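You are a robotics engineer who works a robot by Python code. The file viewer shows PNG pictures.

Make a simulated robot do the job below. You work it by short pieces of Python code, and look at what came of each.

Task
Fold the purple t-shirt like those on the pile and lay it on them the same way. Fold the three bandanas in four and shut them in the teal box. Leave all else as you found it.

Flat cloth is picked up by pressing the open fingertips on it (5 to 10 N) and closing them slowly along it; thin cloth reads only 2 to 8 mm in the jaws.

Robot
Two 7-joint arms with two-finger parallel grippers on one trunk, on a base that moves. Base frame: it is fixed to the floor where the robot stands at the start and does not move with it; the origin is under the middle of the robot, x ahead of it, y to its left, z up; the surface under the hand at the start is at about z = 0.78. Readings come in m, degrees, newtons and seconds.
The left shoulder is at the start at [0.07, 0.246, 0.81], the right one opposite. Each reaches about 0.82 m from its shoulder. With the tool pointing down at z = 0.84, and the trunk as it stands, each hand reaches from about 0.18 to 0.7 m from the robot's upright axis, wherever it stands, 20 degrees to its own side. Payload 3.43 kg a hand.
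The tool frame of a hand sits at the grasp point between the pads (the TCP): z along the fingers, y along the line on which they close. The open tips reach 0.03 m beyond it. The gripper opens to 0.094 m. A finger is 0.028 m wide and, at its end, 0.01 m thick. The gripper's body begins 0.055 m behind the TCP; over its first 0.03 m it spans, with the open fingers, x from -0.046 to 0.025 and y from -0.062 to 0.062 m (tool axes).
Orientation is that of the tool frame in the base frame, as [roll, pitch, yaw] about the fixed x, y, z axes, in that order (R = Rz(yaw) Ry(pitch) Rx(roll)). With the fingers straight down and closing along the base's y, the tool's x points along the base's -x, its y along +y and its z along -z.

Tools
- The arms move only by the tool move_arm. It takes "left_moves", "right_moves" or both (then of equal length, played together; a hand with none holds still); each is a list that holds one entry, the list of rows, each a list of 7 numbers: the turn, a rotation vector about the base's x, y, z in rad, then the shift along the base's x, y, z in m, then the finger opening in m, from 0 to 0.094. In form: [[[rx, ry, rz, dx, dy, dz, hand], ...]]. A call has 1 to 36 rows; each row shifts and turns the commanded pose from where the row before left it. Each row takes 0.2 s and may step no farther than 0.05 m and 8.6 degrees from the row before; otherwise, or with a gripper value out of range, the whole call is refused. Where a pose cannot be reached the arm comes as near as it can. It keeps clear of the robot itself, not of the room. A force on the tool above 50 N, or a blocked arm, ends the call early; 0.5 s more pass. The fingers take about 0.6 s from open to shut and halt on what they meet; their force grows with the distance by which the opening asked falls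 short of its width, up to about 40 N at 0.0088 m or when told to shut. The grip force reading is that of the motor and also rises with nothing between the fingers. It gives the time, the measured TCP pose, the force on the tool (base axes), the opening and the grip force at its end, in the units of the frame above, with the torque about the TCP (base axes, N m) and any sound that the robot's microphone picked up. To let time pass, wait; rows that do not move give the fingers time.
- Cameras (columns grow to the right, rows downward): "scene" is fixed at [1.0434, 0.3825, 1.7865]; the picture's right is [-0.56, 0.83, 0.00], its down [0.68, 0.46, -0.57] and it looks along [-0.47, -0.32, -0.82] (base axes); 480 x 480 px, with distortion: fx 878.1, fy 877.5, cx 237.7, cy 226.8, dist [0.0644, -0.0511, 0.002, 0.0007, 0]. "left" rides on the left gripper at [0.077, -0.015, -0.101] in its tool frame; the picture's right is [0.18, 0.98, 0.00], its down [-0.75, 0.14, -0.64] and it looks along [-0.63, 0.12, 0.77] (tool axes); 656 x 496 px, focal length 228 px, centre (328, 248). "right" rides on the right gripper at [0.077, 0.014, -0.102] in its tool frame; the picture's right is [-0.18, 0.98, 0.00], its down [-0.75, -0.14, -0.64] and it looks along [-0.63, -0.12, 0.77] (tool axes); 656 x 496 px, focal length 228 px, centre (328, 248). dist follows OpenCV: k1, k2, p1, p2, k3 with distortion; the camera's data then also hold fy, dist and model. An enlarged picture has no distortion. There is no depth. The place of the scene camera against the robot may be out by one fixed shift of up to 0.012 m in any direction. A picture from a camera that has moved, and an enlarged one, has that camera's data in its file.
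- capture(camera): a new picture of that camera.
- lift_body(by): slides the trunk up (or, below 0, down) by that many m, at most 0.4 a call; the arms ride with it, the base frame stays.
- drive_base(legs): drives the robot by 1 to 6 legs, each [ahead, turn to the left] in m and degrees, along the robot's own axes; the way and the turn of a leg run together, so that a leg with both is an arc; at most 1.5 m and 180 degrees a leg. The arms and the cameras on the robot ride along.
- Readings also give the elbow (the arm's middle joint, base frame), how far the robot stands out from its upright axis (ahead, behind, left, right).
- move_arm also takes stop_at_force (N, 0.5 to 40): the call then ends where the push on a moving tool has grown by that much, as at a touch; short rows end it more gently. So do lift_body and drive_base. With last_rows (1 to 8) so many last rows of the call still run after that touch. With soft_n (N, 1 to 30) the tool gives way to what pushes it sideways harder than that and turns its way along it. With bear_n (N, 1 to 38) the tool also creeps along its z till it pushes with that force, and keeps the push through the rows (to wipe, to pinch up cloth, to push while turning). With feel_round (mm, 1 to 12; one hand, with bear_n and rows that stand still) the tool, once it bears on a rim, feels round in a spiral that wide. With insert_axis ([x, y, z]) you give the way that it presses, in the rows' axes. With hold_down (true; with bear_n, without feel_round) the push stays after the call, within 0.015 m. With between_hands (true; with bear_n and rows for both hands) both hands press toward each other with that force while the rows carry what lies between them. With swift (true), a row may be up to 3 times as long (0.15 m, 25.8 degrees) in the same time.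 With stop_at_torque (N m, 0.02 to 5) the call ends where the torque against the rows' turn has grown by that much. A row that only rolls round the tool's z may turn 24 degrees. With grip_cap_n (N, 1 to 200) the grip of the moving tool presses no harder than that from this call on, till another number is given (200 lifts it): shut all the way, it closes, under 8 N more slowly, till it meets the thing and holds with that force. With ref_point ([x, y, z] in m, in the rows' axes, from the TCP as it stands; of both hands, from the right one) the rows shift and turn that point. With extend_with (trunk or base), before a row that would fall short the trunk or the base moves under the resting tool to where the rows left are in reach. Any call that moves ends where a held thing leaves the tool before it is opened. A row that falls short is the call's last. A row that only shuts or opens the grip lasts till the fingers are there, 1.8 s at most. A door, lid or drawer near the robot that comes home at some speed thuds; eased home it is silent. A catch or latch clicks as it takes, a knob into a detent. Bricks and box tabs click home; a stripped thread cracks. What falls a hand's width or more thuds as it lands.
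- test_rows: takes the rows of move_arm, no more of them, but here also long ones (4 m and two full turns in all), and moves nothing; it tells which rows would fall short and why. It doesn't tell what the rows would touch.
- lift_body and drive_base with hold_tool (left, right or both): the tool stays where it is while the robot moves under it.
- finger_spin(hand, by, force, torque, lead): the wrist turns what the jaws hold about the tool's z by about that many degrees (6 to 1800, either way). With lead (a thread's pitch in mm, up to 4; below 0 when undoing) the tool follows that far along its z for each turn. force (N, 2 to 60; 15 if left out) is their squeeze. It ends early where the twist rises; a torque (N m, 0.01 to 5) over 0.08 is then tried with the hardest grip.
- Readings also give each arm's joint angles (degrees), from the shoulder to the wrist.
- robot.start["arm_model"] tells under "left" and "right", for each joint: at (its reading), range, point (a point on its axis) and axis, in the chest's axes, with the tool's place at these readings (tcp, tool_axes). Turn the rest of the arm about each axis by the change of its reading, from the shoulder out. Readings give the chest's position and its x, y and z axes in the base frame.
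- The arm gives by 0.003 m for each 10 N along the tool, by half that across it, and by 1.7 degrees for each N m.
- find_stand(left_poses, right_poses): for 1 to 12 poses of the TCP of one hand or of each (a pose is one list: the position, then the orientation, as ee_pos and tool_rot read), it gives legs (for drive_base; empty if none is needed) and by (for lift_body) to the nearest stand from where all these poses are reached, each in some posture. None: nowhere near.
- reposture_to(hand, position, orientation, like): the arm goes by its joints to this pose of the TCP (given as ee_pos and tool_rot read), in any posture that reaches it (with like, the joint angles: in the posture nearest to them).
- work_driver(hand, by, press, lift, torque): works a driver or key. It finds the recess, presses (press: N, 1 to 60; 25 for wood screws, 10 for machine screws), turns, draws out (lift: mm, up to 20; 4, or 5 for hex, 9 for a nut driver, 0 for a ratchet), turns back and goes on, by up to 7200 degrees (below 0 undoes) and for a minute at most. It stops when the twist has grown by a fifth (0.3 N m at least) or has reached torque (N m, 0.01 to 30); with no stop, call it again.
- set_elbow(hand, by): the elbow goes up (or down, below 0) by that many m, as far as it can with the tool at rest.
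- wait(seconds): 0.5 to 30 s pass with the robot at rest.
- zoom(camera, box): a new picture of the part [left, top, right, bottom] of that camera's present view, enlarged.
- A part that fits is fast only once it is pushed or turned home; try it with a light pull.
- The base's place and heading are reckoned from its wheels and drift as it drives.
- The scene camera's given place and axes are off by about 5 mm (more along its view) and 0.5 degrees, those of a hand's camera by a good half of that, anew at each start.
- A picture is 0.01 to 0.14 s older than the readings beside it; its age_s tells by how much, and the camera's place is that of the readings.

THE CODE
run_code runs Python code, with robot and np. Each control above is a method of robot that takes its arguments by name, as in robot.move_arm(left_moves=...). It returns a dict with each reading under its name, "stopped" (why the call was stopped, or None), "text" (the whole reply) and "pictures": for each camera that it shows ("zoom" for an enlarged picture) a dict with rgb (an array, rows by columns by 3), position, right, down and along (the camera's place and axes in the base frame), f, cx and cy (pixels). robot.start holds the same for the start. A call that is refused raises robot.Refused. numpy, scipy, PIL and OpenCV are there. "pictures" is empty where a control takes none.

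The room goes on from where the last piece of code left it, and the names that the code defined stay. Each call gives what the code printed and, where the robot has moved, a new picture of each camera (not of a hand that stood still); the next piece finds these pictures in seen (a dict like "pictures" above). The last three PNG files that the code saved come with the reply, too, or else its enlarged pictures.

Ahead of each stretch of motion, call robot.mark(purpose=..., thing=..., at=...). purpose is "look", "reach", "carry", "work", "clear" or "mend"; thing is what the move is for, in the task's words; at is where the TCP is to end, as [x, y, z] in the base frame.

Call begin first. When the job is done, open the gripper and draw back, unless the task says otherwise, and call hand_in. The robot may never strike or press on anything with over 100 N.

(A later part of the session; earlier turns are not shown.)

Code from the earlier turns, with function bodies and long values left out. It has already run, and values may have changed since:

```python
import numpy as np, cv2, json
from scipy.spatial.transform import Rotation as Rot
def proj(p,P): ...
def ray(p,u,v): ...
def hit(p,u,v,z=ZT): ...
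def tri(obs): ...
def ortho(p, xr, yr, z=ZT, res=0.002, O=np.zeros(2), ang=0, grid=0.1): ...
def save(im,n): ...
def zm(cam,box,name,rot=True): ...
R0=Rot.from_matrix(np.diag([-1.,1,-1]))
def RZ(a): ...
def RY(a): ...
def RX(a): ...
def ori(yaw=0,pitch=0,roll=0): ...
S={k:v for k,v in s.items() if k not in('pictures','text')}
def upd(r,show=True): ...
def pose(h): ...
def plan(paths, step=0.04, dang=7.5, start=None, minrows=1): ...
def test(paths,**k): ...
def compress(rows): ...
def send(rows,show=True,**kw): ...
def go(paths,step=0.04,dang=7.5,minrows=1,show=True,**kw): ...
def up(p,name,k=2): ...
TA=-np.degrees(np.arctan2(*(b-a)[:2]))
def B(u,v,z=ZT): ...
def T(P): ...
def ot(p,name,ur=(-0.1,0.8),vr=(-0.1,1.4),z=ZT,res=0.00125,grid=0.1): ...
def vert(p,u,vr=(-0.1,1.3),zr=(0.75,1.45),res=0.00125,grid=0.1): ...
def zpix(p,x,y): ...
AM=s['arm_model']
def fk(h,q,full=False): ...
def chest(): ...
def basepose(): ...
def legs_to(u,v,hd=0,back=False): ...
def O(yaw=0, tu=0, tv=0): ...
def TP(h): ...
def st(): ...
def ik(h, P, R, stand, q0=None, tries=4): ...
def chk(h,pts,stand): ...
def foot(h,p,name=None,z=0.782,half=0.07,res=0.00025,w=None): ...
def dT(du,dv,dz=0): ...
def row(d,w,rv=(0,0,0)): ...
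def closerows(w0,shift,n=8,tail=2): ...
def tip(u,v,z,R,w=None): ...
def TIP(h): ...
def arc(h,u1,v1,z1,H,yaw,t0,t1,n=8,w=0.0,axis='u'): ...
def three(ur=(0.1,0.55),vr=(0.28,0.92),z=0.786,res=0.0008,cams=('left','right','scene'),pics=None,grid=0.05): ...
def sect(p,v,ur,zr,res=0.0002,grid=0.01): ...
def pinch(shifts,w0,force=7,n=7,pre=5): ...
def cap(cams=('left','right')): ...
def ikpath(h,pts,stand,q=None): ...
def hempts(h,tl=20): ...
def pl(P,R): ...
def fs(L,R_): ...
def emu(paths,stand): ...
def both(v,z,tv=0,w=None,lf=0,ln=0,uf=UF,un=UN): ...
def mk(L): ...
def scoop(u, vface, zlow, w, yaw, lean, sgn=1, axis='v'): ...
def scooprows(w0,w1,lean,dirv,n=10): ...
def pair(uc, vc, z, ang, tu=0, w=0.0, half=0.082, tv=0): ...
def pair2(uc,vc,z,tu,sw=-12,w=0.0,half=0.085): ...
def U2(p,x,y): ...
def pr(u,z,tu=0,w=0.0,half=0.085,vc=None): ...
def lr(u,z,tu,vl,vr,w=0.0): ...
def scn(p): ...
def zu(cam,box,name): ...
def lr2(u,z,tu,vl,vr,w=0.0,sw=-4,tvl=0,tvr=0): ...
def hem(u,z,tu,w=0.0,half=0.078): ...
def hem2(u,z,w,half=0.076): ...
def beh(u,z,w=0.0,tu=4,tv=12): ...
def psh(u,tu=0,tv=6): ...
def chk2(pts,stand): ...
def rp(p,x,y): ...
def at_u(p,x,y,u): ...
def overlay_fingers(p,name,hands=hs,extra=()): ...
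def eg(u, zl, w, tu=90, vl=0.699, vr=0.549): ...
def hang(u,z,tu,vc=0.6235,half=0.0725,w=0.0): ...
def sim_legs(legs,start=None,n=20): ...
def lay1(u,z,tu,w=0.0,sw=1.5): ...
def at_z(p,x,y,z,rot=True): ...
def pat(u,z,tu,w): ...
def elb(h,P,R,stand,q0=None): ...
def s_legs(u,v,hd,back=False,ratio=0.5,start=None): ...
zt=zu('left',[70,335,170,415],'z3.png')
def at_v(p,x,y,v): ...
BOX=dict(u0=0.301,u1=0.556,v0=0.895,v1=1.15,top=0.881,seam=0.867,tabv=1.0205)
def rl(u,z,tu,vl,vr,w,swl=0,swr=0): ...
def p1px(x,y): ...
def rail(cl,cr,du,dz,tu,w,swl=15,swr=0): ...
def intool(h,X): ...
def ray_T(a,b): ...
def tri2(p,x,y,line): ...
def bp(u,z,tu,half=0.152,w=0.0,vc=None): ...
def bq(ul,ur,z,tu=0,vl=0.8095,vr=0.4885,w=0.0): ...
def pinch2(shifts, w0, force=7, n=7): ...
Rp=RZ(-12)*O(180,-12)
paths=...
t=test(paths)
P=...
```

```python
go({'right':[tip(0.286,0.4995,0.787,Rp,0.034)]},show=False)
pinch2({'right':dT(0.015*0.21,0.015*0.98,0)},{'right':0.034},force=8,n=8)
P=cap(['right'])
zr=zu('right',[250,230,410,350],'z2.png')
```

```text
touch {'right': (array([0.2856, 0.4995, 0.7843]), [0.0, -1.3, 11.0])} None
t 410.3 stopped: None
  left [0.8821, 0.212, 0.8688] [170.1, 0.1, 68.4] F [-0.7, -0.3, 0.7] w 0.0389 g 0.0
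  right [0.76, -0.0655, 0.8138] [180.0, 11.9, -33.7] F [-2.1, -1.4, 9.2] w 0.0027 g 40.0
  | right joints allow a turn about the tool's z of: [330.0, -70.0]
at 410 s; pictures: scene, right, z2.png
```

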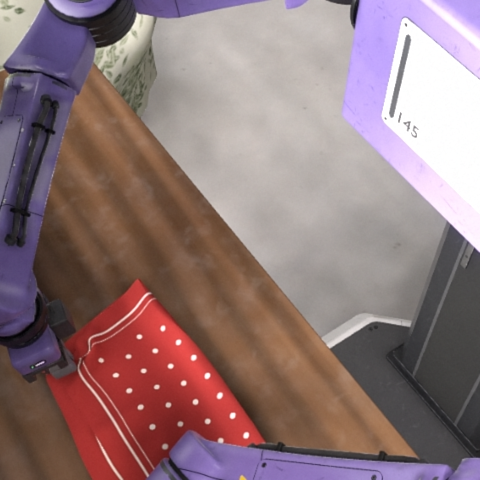

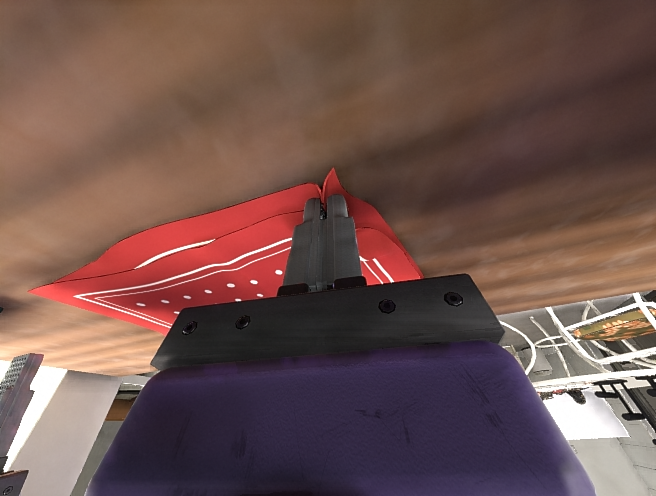

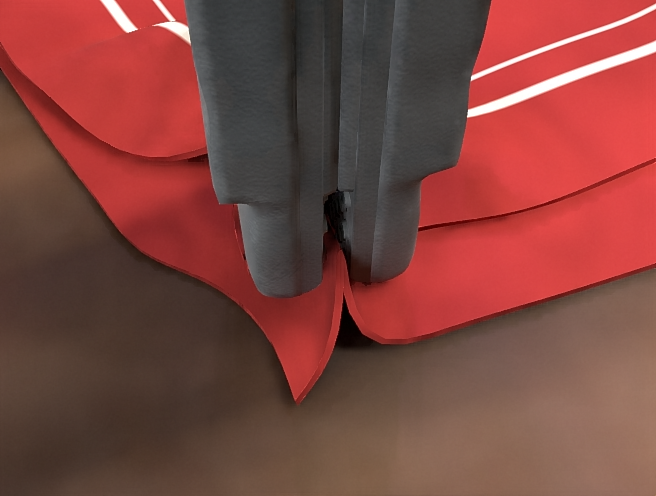

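```python
zs=zu('scene',[35,320,115,400],'z3.png'); zr=zu('right',[220,200,380,320],'z2.png')
```

```text
at 410 s; pictures: z3.png, z2.png
```

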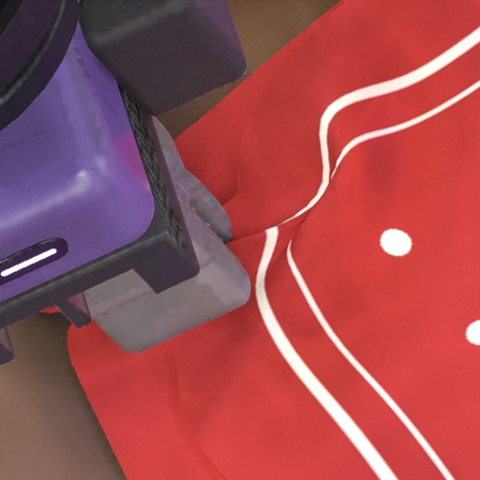

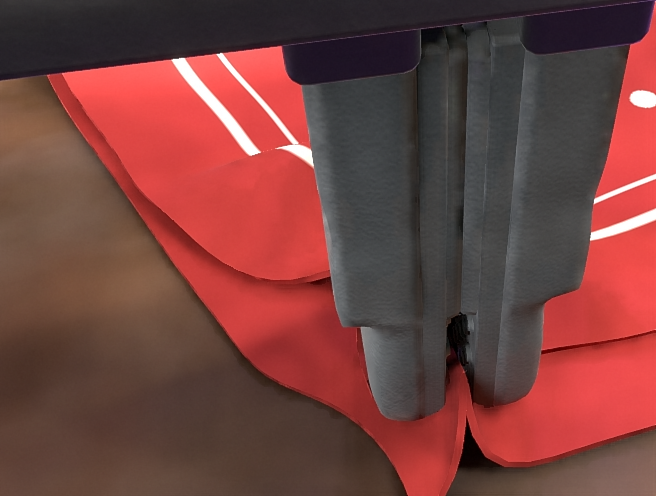

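```python
HU,HZ=0.556,0.867
def lidp(th,r,n): t=np.radians(th); return np.array([HU-r*np.cos(t)+n*np.sin(t),HZ+r*np.sin(t)+n*np.cos(t)])
def lidpose(th,tu,rL,w,nL=0.002,v=None):
    L=lidp(th,rL,nL); t=np.radians(tu); C=L+w/2*np.array([np.cos(t),np.sin(t)])
    return tip(C[0],BOX['tabv'] if v is None else v,C[1],O(-90,tu),w)
def cage(th,tu,D,play=0.003):
    ph=np.radians(th-(90-tu)); rL=0.275-D/np.cos(ph)-0.004*np.tan(ph)
    nL=0.002 if rL>0.257 else 0.0
    w=min(0.094,(0.275-rL)*np.sin(ph)+(0.006-nL)*np.cos(ph)+play)
    return lidpose(th,tu,rL,max(w,0.012),nL)
arcL=[cage(0,88,0.016),cage(10,80,0.016),cage(22,68,0.016),cage(35,56,0.016),cage(50,54,0.017),cage(65,54,0.021),cage(80,55,0.026),cage(92,56,0.028),cage(100,57,0.027),cage(106,57,0.022)]
for P_,R_,w_ in arcL: print(np.round(T(P_+R_.apply([0,0,0.03])),3),round(w_,4),'wrist',np.round(T(P_-R_.apply([0,0,0.19])),3))
b=basepose(); cz=S['chest position'][2]; st()
pre=[tip(0.26,0.90,0.905,O(-90,45),0.03),tip(0.255,1.0205,0.875,O(-90,85),0.03)]
for hd in (0,-8):
    test(emu({'left':pre+arcL},(b[0],b[1],hd,cz)))
```

```text
[0.297 1.02  0.875] 0.012 wrist [0.077 1.02  0.883]
[0.302 1.02  0.92 ] 0.012 wrist [0.086 1.02  0.958]
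[0.319 1.02  0.971] 0.012 wrist [0.115 1.02  1.054]
[0.348 1.02  1.022] 0.012 wrist [0.166 1.02  1.145]
[0.395 1.02  1.069] 0.0133 wrist [0.217 1.02  1.198]
[0.457 1.02  1.101] 0.021 wrist [0.279 1.02  1.23 ]
[0.526 1.02  1.112] 0.0361 wrist [0.346 1.02  1.239]
[0.579 1.02  1.106] 0.0564 wrist [0.397 1.02  1.229]
[0.611 1.02  1.093] 0.0776 wrist [0.427 1.02  1.213]
[0.632 1.02  1.084] 0.0892 wrist [0.447 1.02  1.204]
  left T [0.3054 0.8149 0.8688] q [109.4, 24.5, 46.1, 93.3, -65.7, -58.3, -12.5] elbow [0.092  1.0293 1.239 ]
  right T [0.2944 0.512  0.8138] q [84.6, 30.9, 69.4, 74.3, -52.4, -87.1, -101.9] elbow [0.093 0.312 1.133]
left hand would fall short: row 14, 15, 16, 17, 18, 19, 20, 21, 22 (row 14: joint 5 at its end (1 is at the shoulder); short by 0.012 m and 2.0 degrees; another posture of the arm reaches the last pose; with extend_with the robot looks for a place from which the rows are in reach)
left hand would fall short: row 8, 9, 10, 11, 24 (row 8: joint 2, 4, 5 at its end (1 is at the shoulder); short by 0.023 m and 6.0 degrees; another posture of the arm reaches the last pose; with extend_with the robot looks for a place from which the rows are in reach)
at 410 s; pictures: scene
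```

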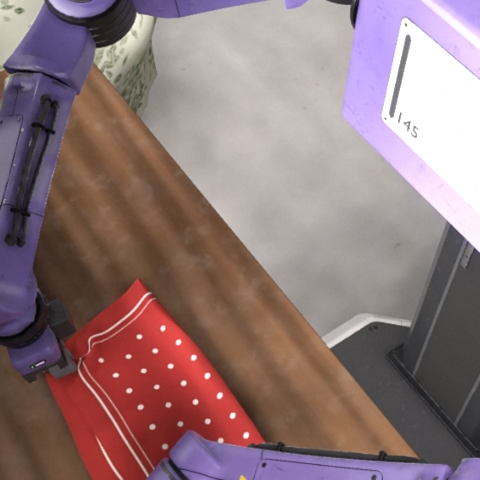

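```python
def lidpose(th,tu,rL,w,nL=0.002,sw=0,v=None):
    L=lidp(th,rL,nL); t=np.radians(tu); m=np.array([np.cos(t),np.sin(t)]); d=np.array([np.sin(t),-np.cos(t)])
    C=L+w/2*m-d*0.012*np.sin(np.radians(abs(sw)))
    R=RZ(TA)*RY(-tu)*RX(sw)*RZ(-90)*R0
    return tip(C[0],BOX['tabv'] if v is None else v,C[1],R,w)
def cage(th,tu,D,sw=0,play=0.003,wmin=0.012):
    ph=np.radians(th-(90-tu))
    if ph<0:   # the tab's end rests on the lower pad, D behind the tip
        t=np.radians(tu); d=np.array([np.sin(t),-np.cos(t)]); L=lidp(th,0.275,0.002)+D*d
        q=L-np.array([HU,HZ]); a=np.radians(th); rL=q@[-np.cos(a),np.sin(a)]; nL=q@[np.sin(a),np.cos(a)]
        return lidpose(th,tu,rL,wmin,nL,sw)
    rL=0.275-D/np.cos(ph)-0.004*np.tan(ph); nL=0.002 if rL>0.257 else 0.0
    w=min(0.094,(0.275-rL)*np.sin(ph)+(0.006-nL)*np.cos(ph)+play)
    return lidpose(th,tu,rL,max(w,wmin),nL,sw)
def mkarc(sw0,sw1,tu0=55):
    ths=[0,12,24,36,50,65,80,92,100,106];Ds=[.019,.018,.017,.016,.017,.021,.026,.028,.027,.022];W=[.045,.04,.035,.03,.03,.03,.036,.036,.036,.036]
    return [cage(th,tu0+(57-tu0)*th/106,D,sw0+(sw1-sw0)*min(1,th/92),wmin=w) for th,D,w in zip(ths,Ds,W)]
for hd in (0,-8):
  for sw0,sw1,tu0 in((0,0,45),(15,10,55),(25,10,55),(25,15,50)):
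    A_=mkarc(sw0,sw1,tu0)
    pre=[tip(0.25,0.92,0.92,O(-90,35,15),0.04),(A_[0][0]-dT(0.03,0,0.01),A_[0][1],0.045)]
    print(hd,sw0,sw1,tu0);test(emu({'left':pre+A_},(b[0],b[1],hd,cz)))
```

```text
0 0 0 45
every row is in reach
0 15 10 55
every row is in reach
0 25 10 55
every row is in reach
0 25 15 50
every row is in reach
-8 0 0 45
every row is in reach
-8 15 10 55
every row is in reach
-8 25 10 55
every row is in reach
-8 25 15 50
every row is in reach
at 410 s; pictures: scene
```

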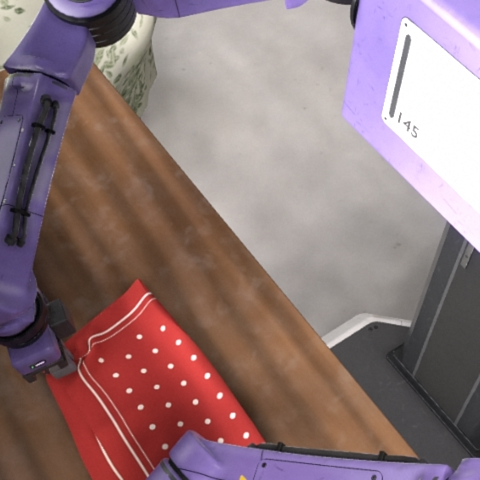

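```python
robot.mark(purpose='reach',thing='teal box: tab of the lid',at=list(map(float,A_[0][0])))
A_=mkarc(15,10,55)
pr0,Rr0=pose('right')
pre=[tip(0.265,0.86,0.90,O(-90,25,8),0.045),tip(0.255,0.96,0.915,O(-90,45,12),0.045),(A_[0][0]-dT(0.035,0,0.003),A_[0][1],0.045),(A_[0][0]-dT(0.012,0,0.005),A_[0][1],0.045)]
paths={'left':pre,'right':[(pr0+np.array([0,0,0.004]),Rr0,0.0)]*4}
t=test(paths)
if 'every row' in t['text']:
    go(paths); st()
    P=cap(['left'])
    zl=zu('left',[220,210,440,380],'z1.png')
    im=zl['rgb'].copy()
    for L in ([B(0.301,0.997,0.873),B(0.281,0.997,0.873),B(0.281,1.044,0.873),B(0.301,1.044,0.873)],[B(0.301,0.9,0.881),B(0.301,1.1,0.881)],[B(0.301,0.9,0.867),B(0.301,1.1,0.867)]):
        cv2.polylines(im,[np.round(proj(zl,np.array(L))).astype(np.int32)],False,(255,0,0),1)
    save(np.ascontiguousarray(im[::-1,::-1]),'z2.png')
```

```text
every row is in reach
t 413.1 stopped: stopped in row 8 (left hand): the arm was blocked; the commanded pose is now the measured one
  left [0.8729, 0.3767, 0.9287] [133.6, -11.1, 70.9] F [-2.0, -1.5, 1.9] w 0.044 g 0.1
  right [0.76, -0.064, 0.8147] [180.0, 12.1, -33.7] F [0.0, 0.2, 1.0] w 0.0027 g 39.8
  | left joints allow a turn about the tool's z of: [270.0, -160.0]
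  | right joints allow a turn about the tool's z of: [330.0, -80.0]
  | the left forearm leant on something, up to 46 N
  | hardest press of base, trunk or arm so far: 32 N
  | stops so far: 1
  | stopped in row 8 (left hand): the arm was blocked; the commanded pose is now the measured one
  left T [0.236  0.9646 0.9287] q [138.0, 49.9, 15.3, 136.1, -135.1, -65.6, 33.3] elbow [-0.0225  1.1442  1.289 ]
  right T [0.2938 0.5134 0.8147] q [85.3, 31.1, 69.3, 75.1, -51.9, -87.6, -101.3] elbow [0.0924 0.3107 1.133 ]
at 413 s; hardest press of base, trunk or arm so far: 32 N; pictures: scene, left, z1.png, z2.png
```

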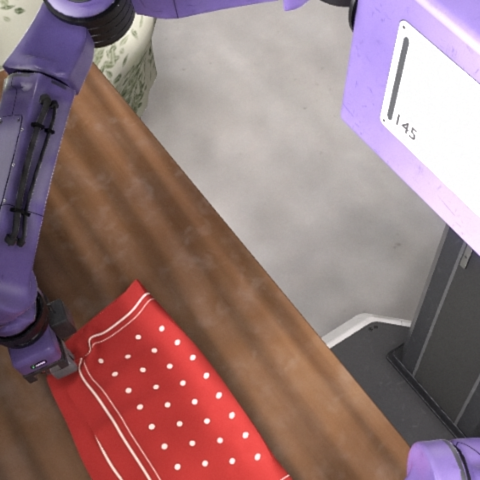

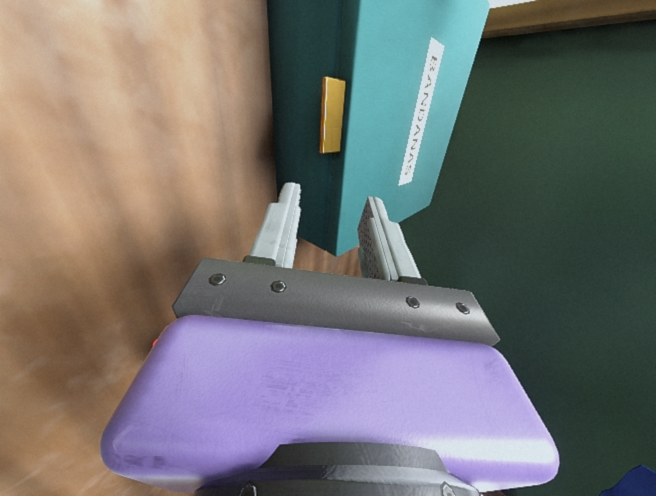

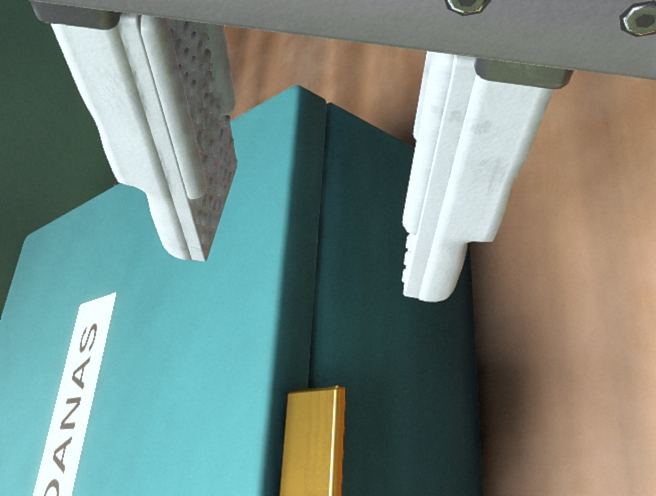

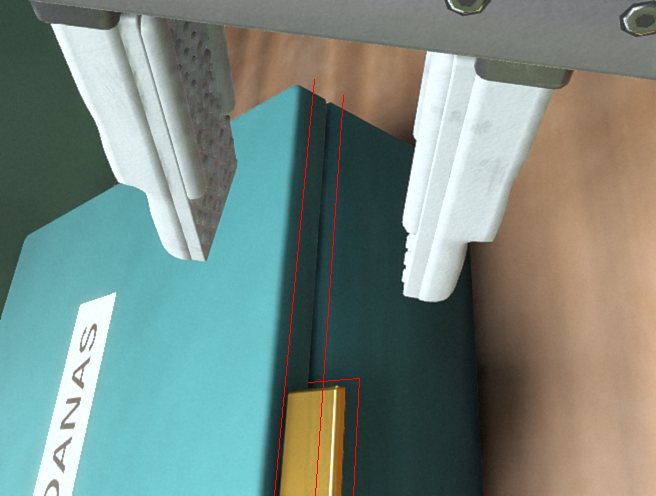

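```python
robot.mark(purpose='mend',thing='left elbow away from the pillar',at=list(map(float,S['left_ee_pos'])))
print(basepose())
for dz in (0.06,):
    r=robot.set_elbow(hand='left',by=dz); upd(r,True); st()
print(r['text'][-600:])
```

```text
(np.float64(-0.2404), np.float64(0.6819), np.float64(0.26868531356829806))
t 414.5 stopped: None
  left [0.8729, 0.3774, 0.9284] [133.6, -11.1, 70.9] F [-1.7, -1.8, 1.7] w 0.044 g 0.0
  right [0.7602, -0.0638, 0.8149] [179.9, 12.0, -33.8] F [-0.1, 0.2, 1.1] w 0.0027 g 39.8
  | hardest press of base, trunk or arm so far: 32 N
  | stops so far: 1
  left T [0.2357 0.9653 0.9284] q [142.9, 30.3, 7.0, 136.1, -140.3, -56.3, 50.8] elbow [0.0035 1.0706 1.348 ]
  right T [0.2939 0.5136 0.8149] q [85.2, 31.0, 69.3, 74.9, -51.9, -87.5, -101.4] elbow [0.0924 0.3107 1.133 ]
2, -0.0638, 0.8149]
right_tool_rot: [179.9, 12.0, -33.8]
right_wrist_force: [-0.1, 0.2, 1.1]
right_ft_torque: [-0.03, -0.02, 0.01]
right_width: 0.0027
right_grasp_force: 39.8
right_joint angles: [85.2, 31.0, 69.3, 74.9, -51.9, -87.5, -101.4]
right_elbow: [0.498, -0.178, 1.133]
trunk travel left (down, up): [-0.745, 0.095]
robot x, y, heading: [0.3258, 0.2899, -21.5]
stands out: [0.65, 0.27, 0.46, 0.45]
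chest position: [0.326, 0.289, 1.1649]
chest axes: [[0.9312, -0.3646, -0.0001], [0.3646, 0.9312, -0.0004], [0.0003, 0.0003, 1.0]]
hardest press of base, trunk or arm so far: 32 N
stops so far: 1
at 415 s; hardest press of base, trunk or arm so far: 32 N; pictures: scene
```

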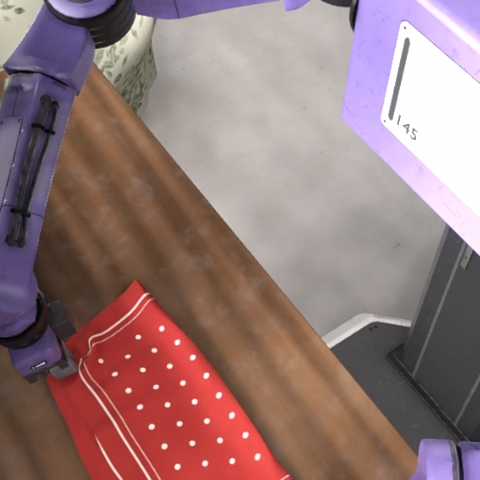

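```python
def rows_to_poses(rows,P0_,R0_):
    out=[];Pp,R=P0_,R0_
    for r_ in rows:
        R=Rot.from_rotvec(r_[:3])*R;Pp=Pp+np.array(r_[3:6]);out.append((Pp,R))
    return out
def follow(h,poses,q,stand,Wt=None,sub=3):
    u,v,hd,cz=stand;c=B(u,v,cz);CA=RZ(TA+hd).as_matrix();q=np.array(q,float);out=[]
    rg=np.array(AM[h]['range']);Wt=np.ones(7) if Wt is None else np.array(Wt,float)
    for Pp,R in poses:
        Pc=CA.T@(np.array(Pp)-c);Ac=CA.T@R.as_matrix()
        for it in range(8):
            p_,A=fk(h,q);e=np.r_[Pc-p_,Rot.from_matrix(Ac@A.T).as_rotvec()]
            if np.linalg.norm(e)<1e-4: break
            J=np.zeros((6,7))
            for j in range(7):
                dq=q.copy();dq[j]+=0.01;p2,A2=fk(h,dq);J[:,j]=np.r_[p2-p_,Rot.from_matrix(A2@A.T).as_rotvec()]/0.01
            Wi=np.diag(1/Wt);dq=Wi@J.T@np.linalg.solve(J@Wi@J.T+1e-10*np.eye(6),e)
            q=q+dq*min(1,4/np.abs(dq).max())
        _,_,js=fk(h,q,True);out.append((q.copy(),RZ(hd).apply(js[3])+np.array([u,v,cz])))
    return out
stand=(*basepose(),1.165)
s0=tip(0.31,0.815,0.84,O(-90,10),0.04)
rows=plan({'left':pre},start={'left':s0})['left']
po=rows_to_poses(rows,s0[0],s0[1])
for q_,E in follow('left',po,[109.4,24.5,46.1,93.3,-65.7,-58.3,-12.5],stand): print(np.round(q_),np.round(E,3))
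```

```text
[120.  27.  42. 107. -75. -58.  -0.] [0.071 1.043 1.278]
[127.  29.  38. 118. -85. -59.  10.] [0.051 1.055 1.304]
[131.  33.  33. 125. -98. -61.  19.] [0.033 1.075 1.312]
[ 135.   41.   27.  132. -113.  -63.   24.] [0.008 1.109 1.306]
[ 137.   50.   20.  136. -128.  -66.   27.] [-0.02   1.144  1.289]
[ 136.   56.   15.  136. -140.  -70.   33.] [-0.035  1.166  1.264]
[ 127.   59.   16.  132. -150.  -74.   43.] [-0.032  1.174  1.236]
[ 122.   56.   21.  126. -150.  -73.   46.] [-0.011  1.162  1.231]
at 415 s; hardest press of base, trunk or arm so far: 32 N; pictures: none, as the robot has not moved
```

```python
def elbows(paths,h='left',every=2,stand=None,q=None,start=None,**k):
    rows=plan(paths,start=start,**k)[h]; p0=(start[h][:2] if start else pose(h))
    o=follow(h,rows_to_poses(rows,*p0),S[h+'_joint angles'] if q is None else q,stand or (*basepose(),S['chest position'][2]))
    E=np.array([e for _,e in o]);Q=np.array([q_ for q_,_ in o])
    print(h,'elbow v max',E[:,1].max().round(3),'at',E[E[:,1].argmax()].round(3),'u max',E[:,0].max().round(3),'| j5',Q[:,4].min().round(),Q[:,4].max().round(),'j2',Q[:,1].min().round(),'j4',Q[:,3].max().round(),'j7',Q[:,6].min().round(),Q[:,6].max().round(),'end',E[-1].round(3))
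    return o
for sw0,sw1,tu0 in((15,10,55),(25,10,50),(25,10,45),(30,15,45),(15,10,40)):
    A_=mkarc(sw0,sw1,tu0)
    p_=[(A_[0][0]-dT(0.03,0,0.002),A_[0][1],0.045)]+A_
    print(sw0,sw1,tu0,end=' ');o=elbows({'left':p_})
# tab seen from here and from the earlier view
X,e_=tri([rp(zl,338,387),rp(zt,462,157)]);print('tab tip right',T(X),e_)
X,e_=tri([rp(zl,288,393),rp(zt,428,82)]);print('tab root right',T(X),e_)
print(at_z(zl,338,387,0.873),at_z(zl,288,393,0.873),at_z(zl,298,86,0.881),at_z(zl,328,103,0.867))
```

```text
15 10 55 left elbow v max 1.107 at [0.022 1.107 1.289] u max 0.118 | j5 -150.0 -98.0 j2 -16.0 j4 133.0 j7 11.0 70.0 end [0.118 0.924 1.201]
25 10 50 left elbow v max 1.074 at [0.024 1.074 1.325] u max 0.113 | j5 -138.0 -60.0 j2 14.0 j4 134.0 j7 -58.0 62.0 end [0.113 0.977 1.207]
25 10 45 left elbow v max 1.067 at [0.025 1.067 1.33 ] u max 0.113 | j5 -136.0 -59.0 j2 13.0 j4 133.0 j7 -58.0 57.0 end [0.113 0.977 1.207]
30 15 45 left elbow v max 1.063 at [0.024 1.063 1.333] u max 0.115 | j5 -135.0 -67.0 j2 11.0 j4 134.0 j7 -49.0 58.0 end [0.115 0.964 1.202]
15 10 40 left elbow v max 1.077 at [0.016 1.077 1.332] u max 0.113 | j5 -140.0 -51.0 j2 4.0 j4 130.0 j7 -60.0 50.0 end [0.113 0.973 1.21 ]
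tab tip right [0.2876 0.9988 0.8706] [0.0024636501230454644, 0.0024636501230455216]
tab root right [0.3075 0.9993 0.8711] [0.0025646715049846636, 0.0025646715049844177]
[0.2886 0.9989 0.873 ] [0.3092 0.9994 0.873 ] [0.3097 0.8991 0.881 ] [0.3089 0.9    0.867 ]
at 415 s; hardest press of base, trunk or arm so far: 32 N; pictures: none, as the robot has not moved
```

```python
HU=0.564;BOX['tabv']=1.022
A_=mkarc(25,10,48)
robot.mark(purpose='reach',thing='teal box: tab of the lid',at=list(map(float,A_[0][0])))
paths={'left':[(A_[0][0]-dT(0.036,0.004,-0.004),A_[0][1],0.048),(A_[0][0]-dT(0.016,0,0.004),A_[0][1],0.048)]}
elbows(paths); t=test(paths)
if 'every row' in t['text']:
    go(paths,step=0.025); st()
    P=cap(['left']); zl_old=zl
    zl=zu('left',[220,210,440,380],'z1.png')
```

```text
left elbow v max 1.067 at [0.018 1.067 1.337] u max 0.055 | j5 -136.0 -126.0 j2 25.0 j4 134.0 j7 56.0 59.0 end [0.055 1.045 1.306]
every row is in reach
t 416.5 stopped: None
  left [0.9282, 0.4028, 0.8907] [129.2, -16.3, 87.4] F [-2.1, -1.6, 1.0] w 0.047 g 0.1
  right [0.7601, -0.0641, 0.8149] [-180.0, 12.0, -33.8] F [-0.3, 0.8, 1.2] w 0.0027 g 40.1
  | left joints allow a turn about the tool's z of: [120.0, -140.0]
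  | hardest press of base, trunk or arm so far: 32 N
  | stops so far: 1
  left T [0.2778 1.0093 0.8907] q [128.4, 24.8, 11.1, 121.7, -126.8, -67.9, 58.4] elbow [0.0538 1.0443 1.307 ]
  right T [0.2939 0.5133 0.8149] q [85.2, 31.0, 69.3, 74.9, -51.9, -87.5, -101.4] elbow [0.0924 0.3107 1.133 ]
at 417 s; hardest press of base, trunk or arm so far: 32 N; pictures: scene, left, z1.png
```

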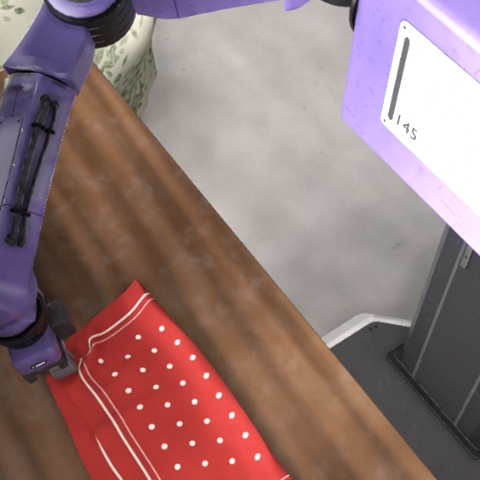

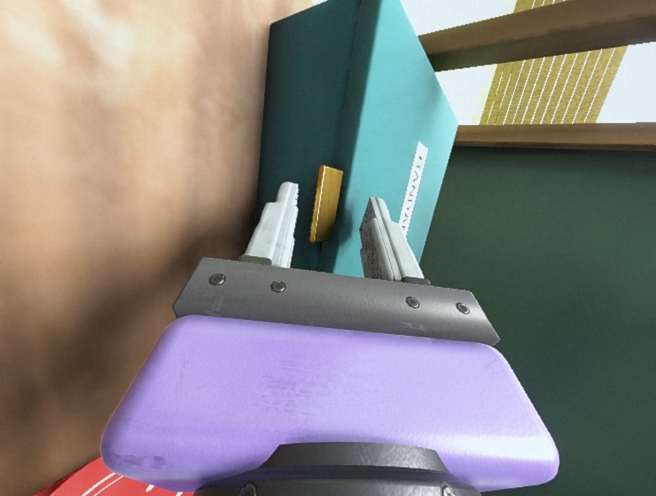

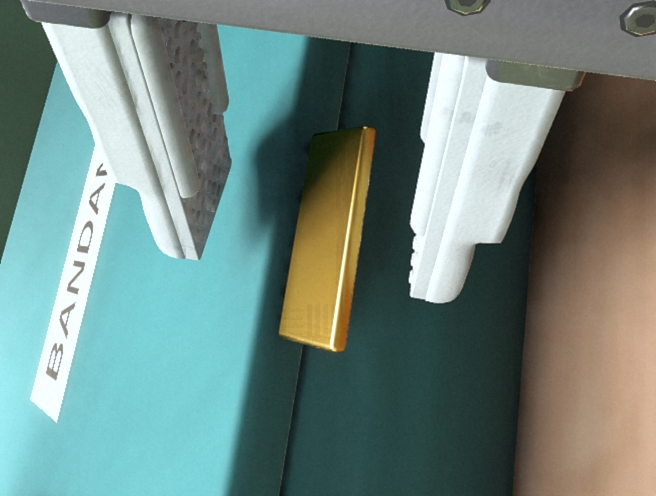

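```python
X,e_=tri([rp(zl,365,127),rp(zl_old,338,387)]);print('tab tip right',T(X),e_)
X,e_=tri([rp(zl,312,135),rp(zl_old,288,393)]);print('tab root right',T(X),e_)
for z in (0.871,0.873,0.875): print(z,at_z(zl,365,127,z),at_z(zl,333,350,z),at_z(zl,312,135,z),at_z(zl,279,335,z))
pl=P['left']; print('box foot',T(hit(pl,271,24,0.78)),T(hit(pl,258,195,0.78)))
print('tab under',at_u(zl,375,128,0.289),at_u(zl,343,351,0.289))
```

```text
tab tip right [0.3009 0.9973 0.8626] [0.0010969083410543186, 0.0010969083410539218]
tab root right [0.3208 0.9983 0.8644] [0.0009831746397274191, 0.000983174639727424]
0.871 [0.2919 1.001  0.871 ] [0.2908 1.0496 0.871 ] [0.3125 1.0013 0.871 ] [0.3114 1.0499 0.871 ]
0.873 [0.2895 1.0017 0.873 ] [0.2884 1.0493 0.873 ] [0.3095 1.0021 0.873 ] [0.3085 1.0496 0.873 ]
0.875 [0.287  1.0025 0.875 ] [0.2859 1.0491 0.875 ] [0.3066 1.0028 0.875 ] [0.3056 1.0493 0.875 ]
box foot [0.3103 1.1524 0.78  ] [0.3126 1.0198 0.78  ]
tab under [0.289      1.00131579 0.87049317] [0.289      1.04940052 0.86984114]
at 417 s; hardest press of base, trunk or arm so far: 32 N; pictures: none, as the robot has not moved
```

```python
HU=0.565;BOX['tabv']=1.023
A_=mkarc(25,10,48)
robot.mark(purpose='work',thing='teal box: open the lid',at=list(map(float,A_[-2][0])))
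paths={'left':[(A_[0][0]-dT(0.002,0,0.004),A_[0][1],0.048)]+A_[1:5]}
elbows(paths); t=test(paths)
if 'every row' in t['text']:
    go({'left':paths['left'][:1]},show=False,minrows=2)
    go({'left':paths['left'][1:]},step=0.022); st()
    P=cap(['left'])
    zl=zu('left',[220,210,440,380],'z1.png')
```

```text
left elbow v max 1.053 at [0.003 1.053 1.362] u max 0.052 | j5 -126.0 -104.0 j2 23.0 j4 123.0 j7 13.0 55.0 end [-0.028  1.038  1.393]
every row is in reach
t 420.3 stopped: None
  left [1.0291, 0.3671, 1.0953] [126.6, -10.6, 81.9] F [-2.6, -1.6, 0.5] w 0.0297 g 0.2
  right [0.7602, -0.0641, 0.8148] [-180.0, 12.0, -33.8] F [-0.3, 0.8, 1.3] w 0.0027 g 39.7
  | left joints allow a turn about the tool's z of: [260.0, -170.0]
  | hardest press of base, trunk or arm so far: 32 N
  | stops so far: 1
  left T [0.3847 1.0134 1.0953] q [153.9, 22.0, 9.1, 108.2, -103.4, -36.9, 13.2] elbow [-0.0266  1.0328  1.395 ]
  right T [0.294  0.5133 0.8148] q [85.2, 31.0, 69.3, 74.9, -51.9, -87.5, -101.4] elbow [0.0924 0.3107 1.133 ]
at 420 s; hardest press of base, trunk or arm so far: 32 N; pictures: scene, left, z1.png
```

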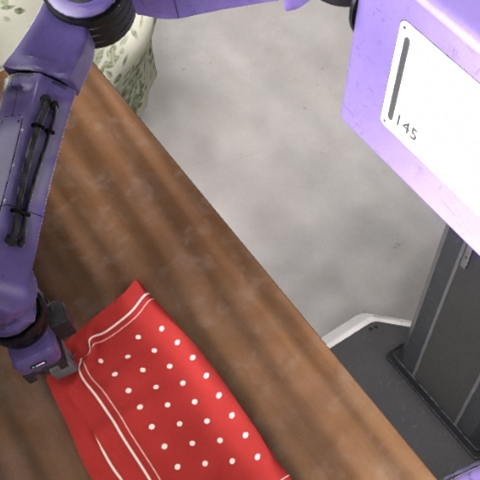

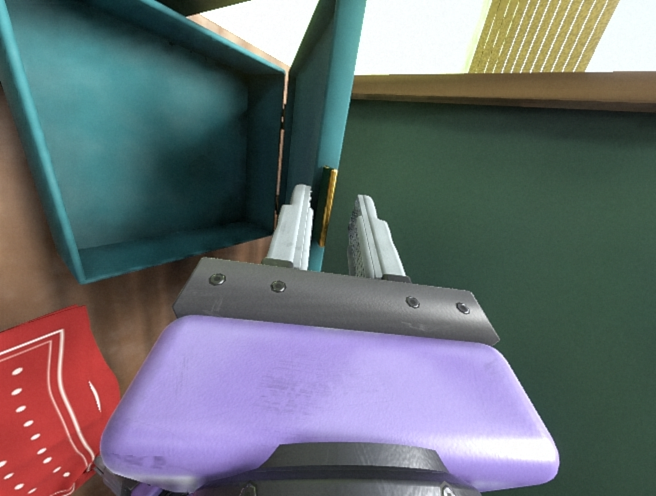

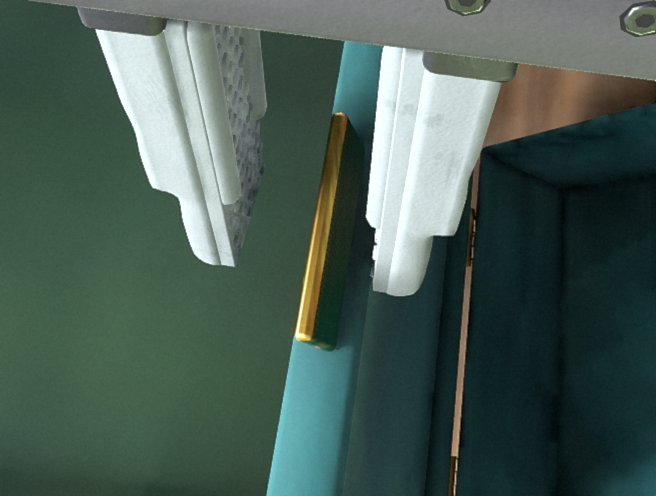

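```python
paths={'left':A_[5:8]}
elbows(paths); t=test(paths)
if 'every row' in t['text']:
    go(paths,step=0.016); st()
    P=cap(['left'])
    zl=zu('left',[200,190,460,390],'z1.png')
```

```text
left elbow v max 1.028 at [-0.015  1.028  1.389] u max 0.078 | j5 -96.0 -69.0 j2 21.0 j4 100.0 j7 -40.0 4.0 end [0.078 1.019 1.285]
every row is in reach
t 423.3 stopped: None
  left [1.196, 0.3059, 1.1247] [123.6, -5.4, 76.8] F [-2.5, -1.5, 1.5] w 0.0556 g 0.1
  right [0.7601, -0.0641, 0.815] [-180.0, 12.0, -33.8] F [-0.4, 0.5, 0.9] w 0.0027 g 40.2
  | left joints allow a turn about the tool's z of: [130.0, -280.0]
  | hardest press of base, trunk or arm so far: 32 N
  | stops so far: 1
  left T [0.5624 1.0181 1.1247] q [121.3, 20.5, 28.5, 53.1, -67.8, -31.3, -40.0] elbow [0.0779 1.0162 1.286 ]
  right T [0.2939 0.5133 0.815 ] q [85.3, 31.0, 69.3, 74.9, -51.9, -87.5, -101.4] elbow [0.0924 0.3107 1.133 ]
at 423 s; hardest press of base, trunk or arm so far: 32 N; pictures: scene, left, z1.png
```

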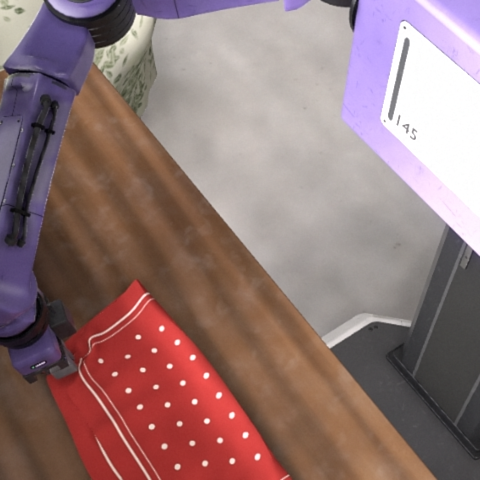

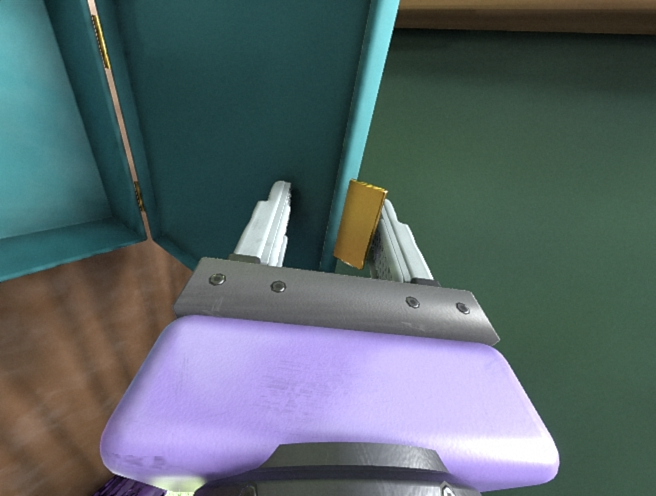

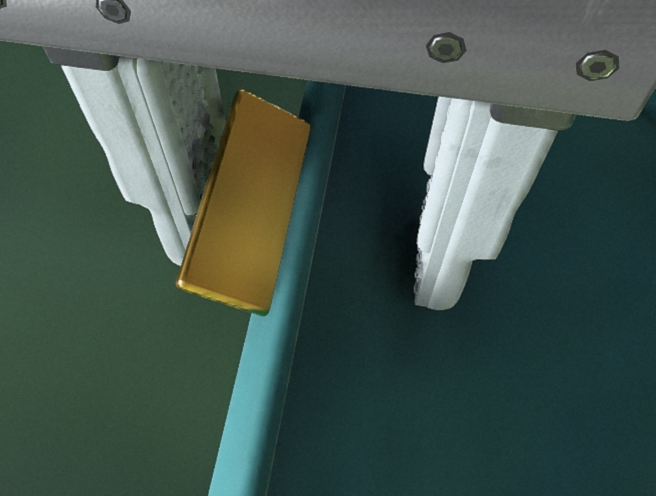

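```python
def cage2(th,tu,D,w,sw=10,play=0.002):
    # tab's end lies D behind the tip of the upper pad
    t=np.radians(tu); m=np.array([np.cos(t),np.sin(t)]); d=np.array([np.sin(t),-np.cos(t)])
    C=lidp(th,0.275,0.006)+play*m+(D-0.012*np.sin(np.radians(sw)))*d-w/2*m
    return tip(C[0],BOX['tabv'],C[1],RZ(TA)*RY(-tu)*RX(sw)*RZ(-90)*R0,w)
print(T(cage2(92,56,0.028,0.0556)[0]),TP('left'))
paths={'left':[cage2(96,55,0.027,0.066),cage2(101,54,0.026,0.08)]}
t=test(paths)
if 'every row' in t['text']:
    go(paths,step=0.008); st()
    P=cap(['left'])
    zl=zu('left',[200,190,460,390],'z1.png')
```

```text
[0.5632 1.0178 1.1223] [0.5624 1.0181 1.1247]
every row is in reach
t 424.8 stopped: None
  left [1.2269, 0.2931, 1.1084] [125.8, -5.8, 76.1] F [-3.0, -1.8, 3.0] w 0.0799 g 0.8
  right [0.7599, -0.0642, 0.815] [-180.0, 12.0, -33.8] F [0.0, 0.5, 0.8] w 0.0027 g 39.8
  | left joints allow a turn about the tool's z of: [110.0, -240.0]
  | hardest press of base, trunk or arm so far: 32 N
  | stops so far: 1
  left T [0.5959 1.0176 1.1084] q [105.4, 14.6, 41.7, 26.1, -54.9, -40.4, -60.1] elbow [0.1096 0.9825 1.219 ]
  right T [0.2938 0.5131 0.815 ] q [85.3, 31.0, 69.3, 74.9, -51.9, -87.5, -101.4] elbow [0.0924 0.3107 1.133 ]
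at 425 s; hardest press of base, trunk or arm so far: 32 N; pictures: scene, left, z1.png
```

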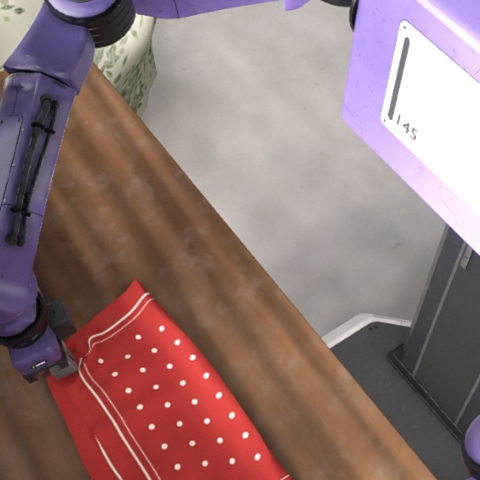

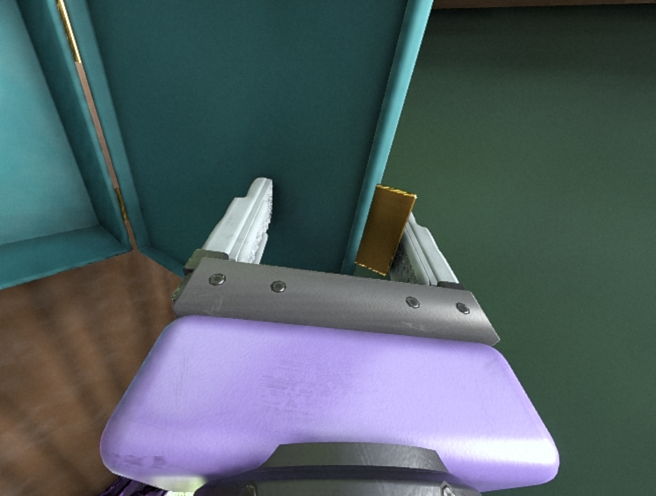

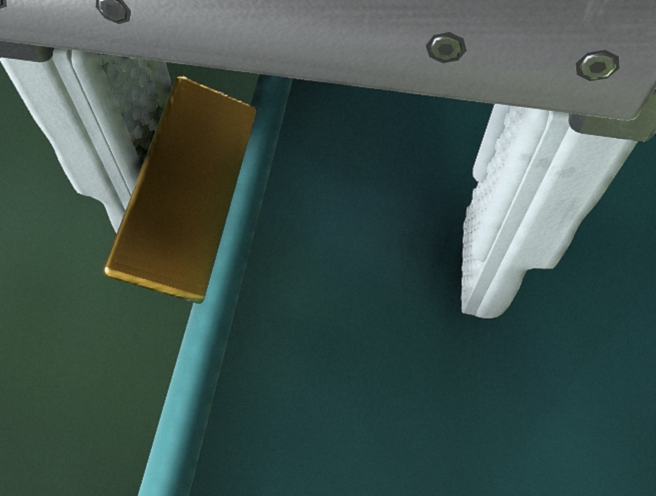

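```python
def lidang(p,x,y,v=1.0495):
    X=at_v(p,x,y,v); return X,np.degrees(np.arctan2(X[2]-HZ,HU-X[0])),np.hypot(X[2]-HZ,HU-X[0])
print(lidang(zl,106,272),lidang(zl,180,78,1.0015),lidang(zl,201,301),lidang(zl,254,108,1.0015))
print(TIP('left'),S['left_ft_torque'])
```

```text
(array([0.62286678, 1.0495    , 1.14085575]), np.float64(101.931310693091), np.float64(0.2799027264508802)) (array([0.61732748, 1.0015    , 1.14192754]), np.float64(100.77632008047088), np.float64(0.27986303267757157)) (array([0.62096259, 1.0495    , 1.11942421]), np.float64(102.50032292900296), np.float64(0.2585532655557392)) (array([0.61430973, 1.0015    , 1.1225394 ]), np.float64(100.921747296727), np.float64(0.2602533991403896))
[0.6197 1.0227 1.0909] [0.1, -0.05, 0.25]
at 425 s; hardest press of base, trunk or arm so far: 32 N; pictures: none, as the robot has not moved
```

```python
paths={'left':[cage2(104,57,0.027,0.092,play=0.0075)]}
t=test(paths)
if 'every row' in t['text']:
    go(paths,step=0.005); st()
    P=cap(['left'])
    zl=zu('left',[200,190,460,390],'z1.png')
```

```text
left hand would fall short: row 1 (row 1: the arm is stretched; short by 0.007 m and 1.0 degrees; no clear posture reaches the last pose from here; it does with the base 0.1 m ahead and 0.0 to the left; with extend_with the robot looks for a place from which the rows are in reach)
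at 425 s; hardest press of base, trunk or arm so far: 32 N; pictures: scene
```

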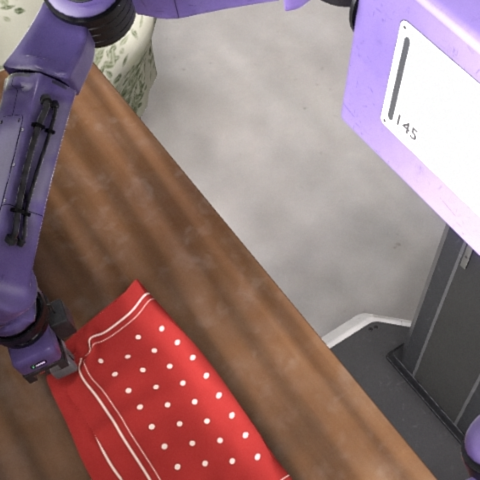

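```python
r=send({'left':[row([0,0,0],0.085),row([0,0,0],0.09),row([0,0,0],0.094),row([0,0,0],0.094),row([0,0,0],0.094)]})
P=cap(['left'])
zl=zu('left',[200,190,460,390],'z1.png')
```

```text
t 426.2 stopped: None
  left [1.2276, 0.2932, 1.1076] [125.9, -5.8, 76.1] F [-3.0, -1.5, 1.7] w 0.094 g 0.0
  right [0.7602, -0.0641, 0.8148] [-180.0, 12.0, -33.8] F [-0.2, 0.5, 0.8] w 0.0027 g 39.9
  | left joints allow a turn about the tool's z of: [110.0, -240.0]
  | hardest press of base, trunk or arm so far: 32 N
  | stops so far: 1
at 426 s; hardest press of base, trunk or arm so far: 32 N; pictures: scene, left, z1.png
```

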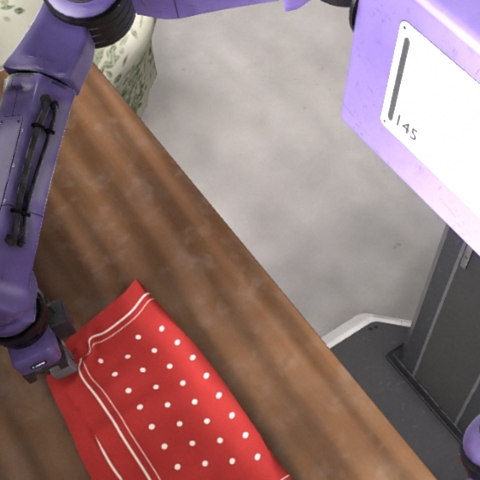

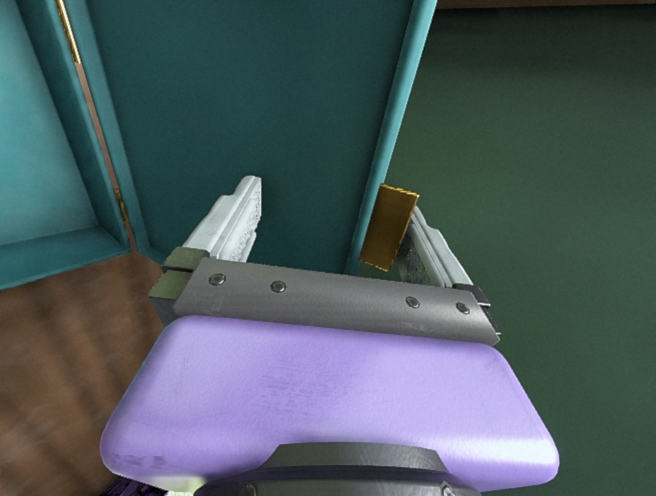

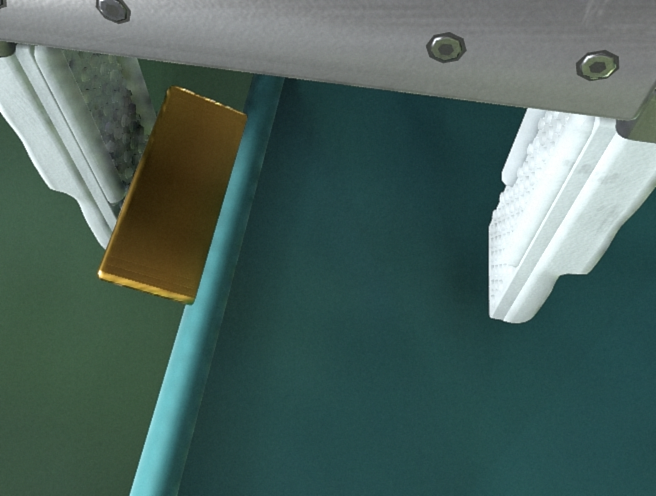

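```python
print(lidang(zl,99,274),lidang(zl,170,88,1.0015))
r=robot.drive_base(legs=[[0.01,-8]],hold_tool='both'); upd(r,False); print(basepose(),TIP('left'),TIP('right'))
paths={'left':[cage2(107.5,52,0.020,0.094,play=0.006)]}
print(T(paths['left'][0][0]),TP('left'))
t=test(paths)
if 'every row' in t['text']:
    go(paths,step=0.004); st()
P=cap(['left'])
zl=zu('left',[200,190,460,390],'z1.png')
```

```text
(array([0.62910768, 1.0495    , 1.14038634]), np.float64(103.19711890431712), np.float64(0.28080222242928515)) (array([0.62499155, 1.0015    , 1.14137093]), np.float64(102.33368887834762), np.float64(0.28085297476210197))
(np.float64(-0.2301), np.float64(0.6802), np.float64(-7.831314686431703)) [0.6209 1.0225 1.0899] [0.2875 0.5144 0.7852]
[0.619  1.0178 1.1023] [0.597  1.0173 1.1073]
every row is in reach
t 430.4 stopped: None
  left [1.2465, 0.2853, 1.1031] [127.8, -6.1, 75.9] F [-5.3, -1.1, 2.3] w 0.094 g 0.2
  right [0.7595, -0.0641, 0.8151] [180.0, 12.0, -33.6] F [-0.5, -0.2, 1.2] w 0.0027 g 40.0
  | left joints allow a turn about the tool's z of: [120.0, -260.0]
  | hardest press of base, trunk or arm so far: 32 N
  | stops so far: 1
  left T [0.6169 1.0176 1.1031] q [114.3, 28.1, 33.9, 41.6, -60.5, -38.2, -52.5] elbow [0.1363 1.0017 1.25  ]
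  right T [0.2934 0.5131 0.8151] q [84.5, 17.9, 69.4, 65.9, -49.4, -89.5, -104.5] elbow [0.0772 0.3272 1.127 ]
at 430 s; hardest press of base, trunk or arm so far: 32 N; pictures: scene, left, z1.png
```

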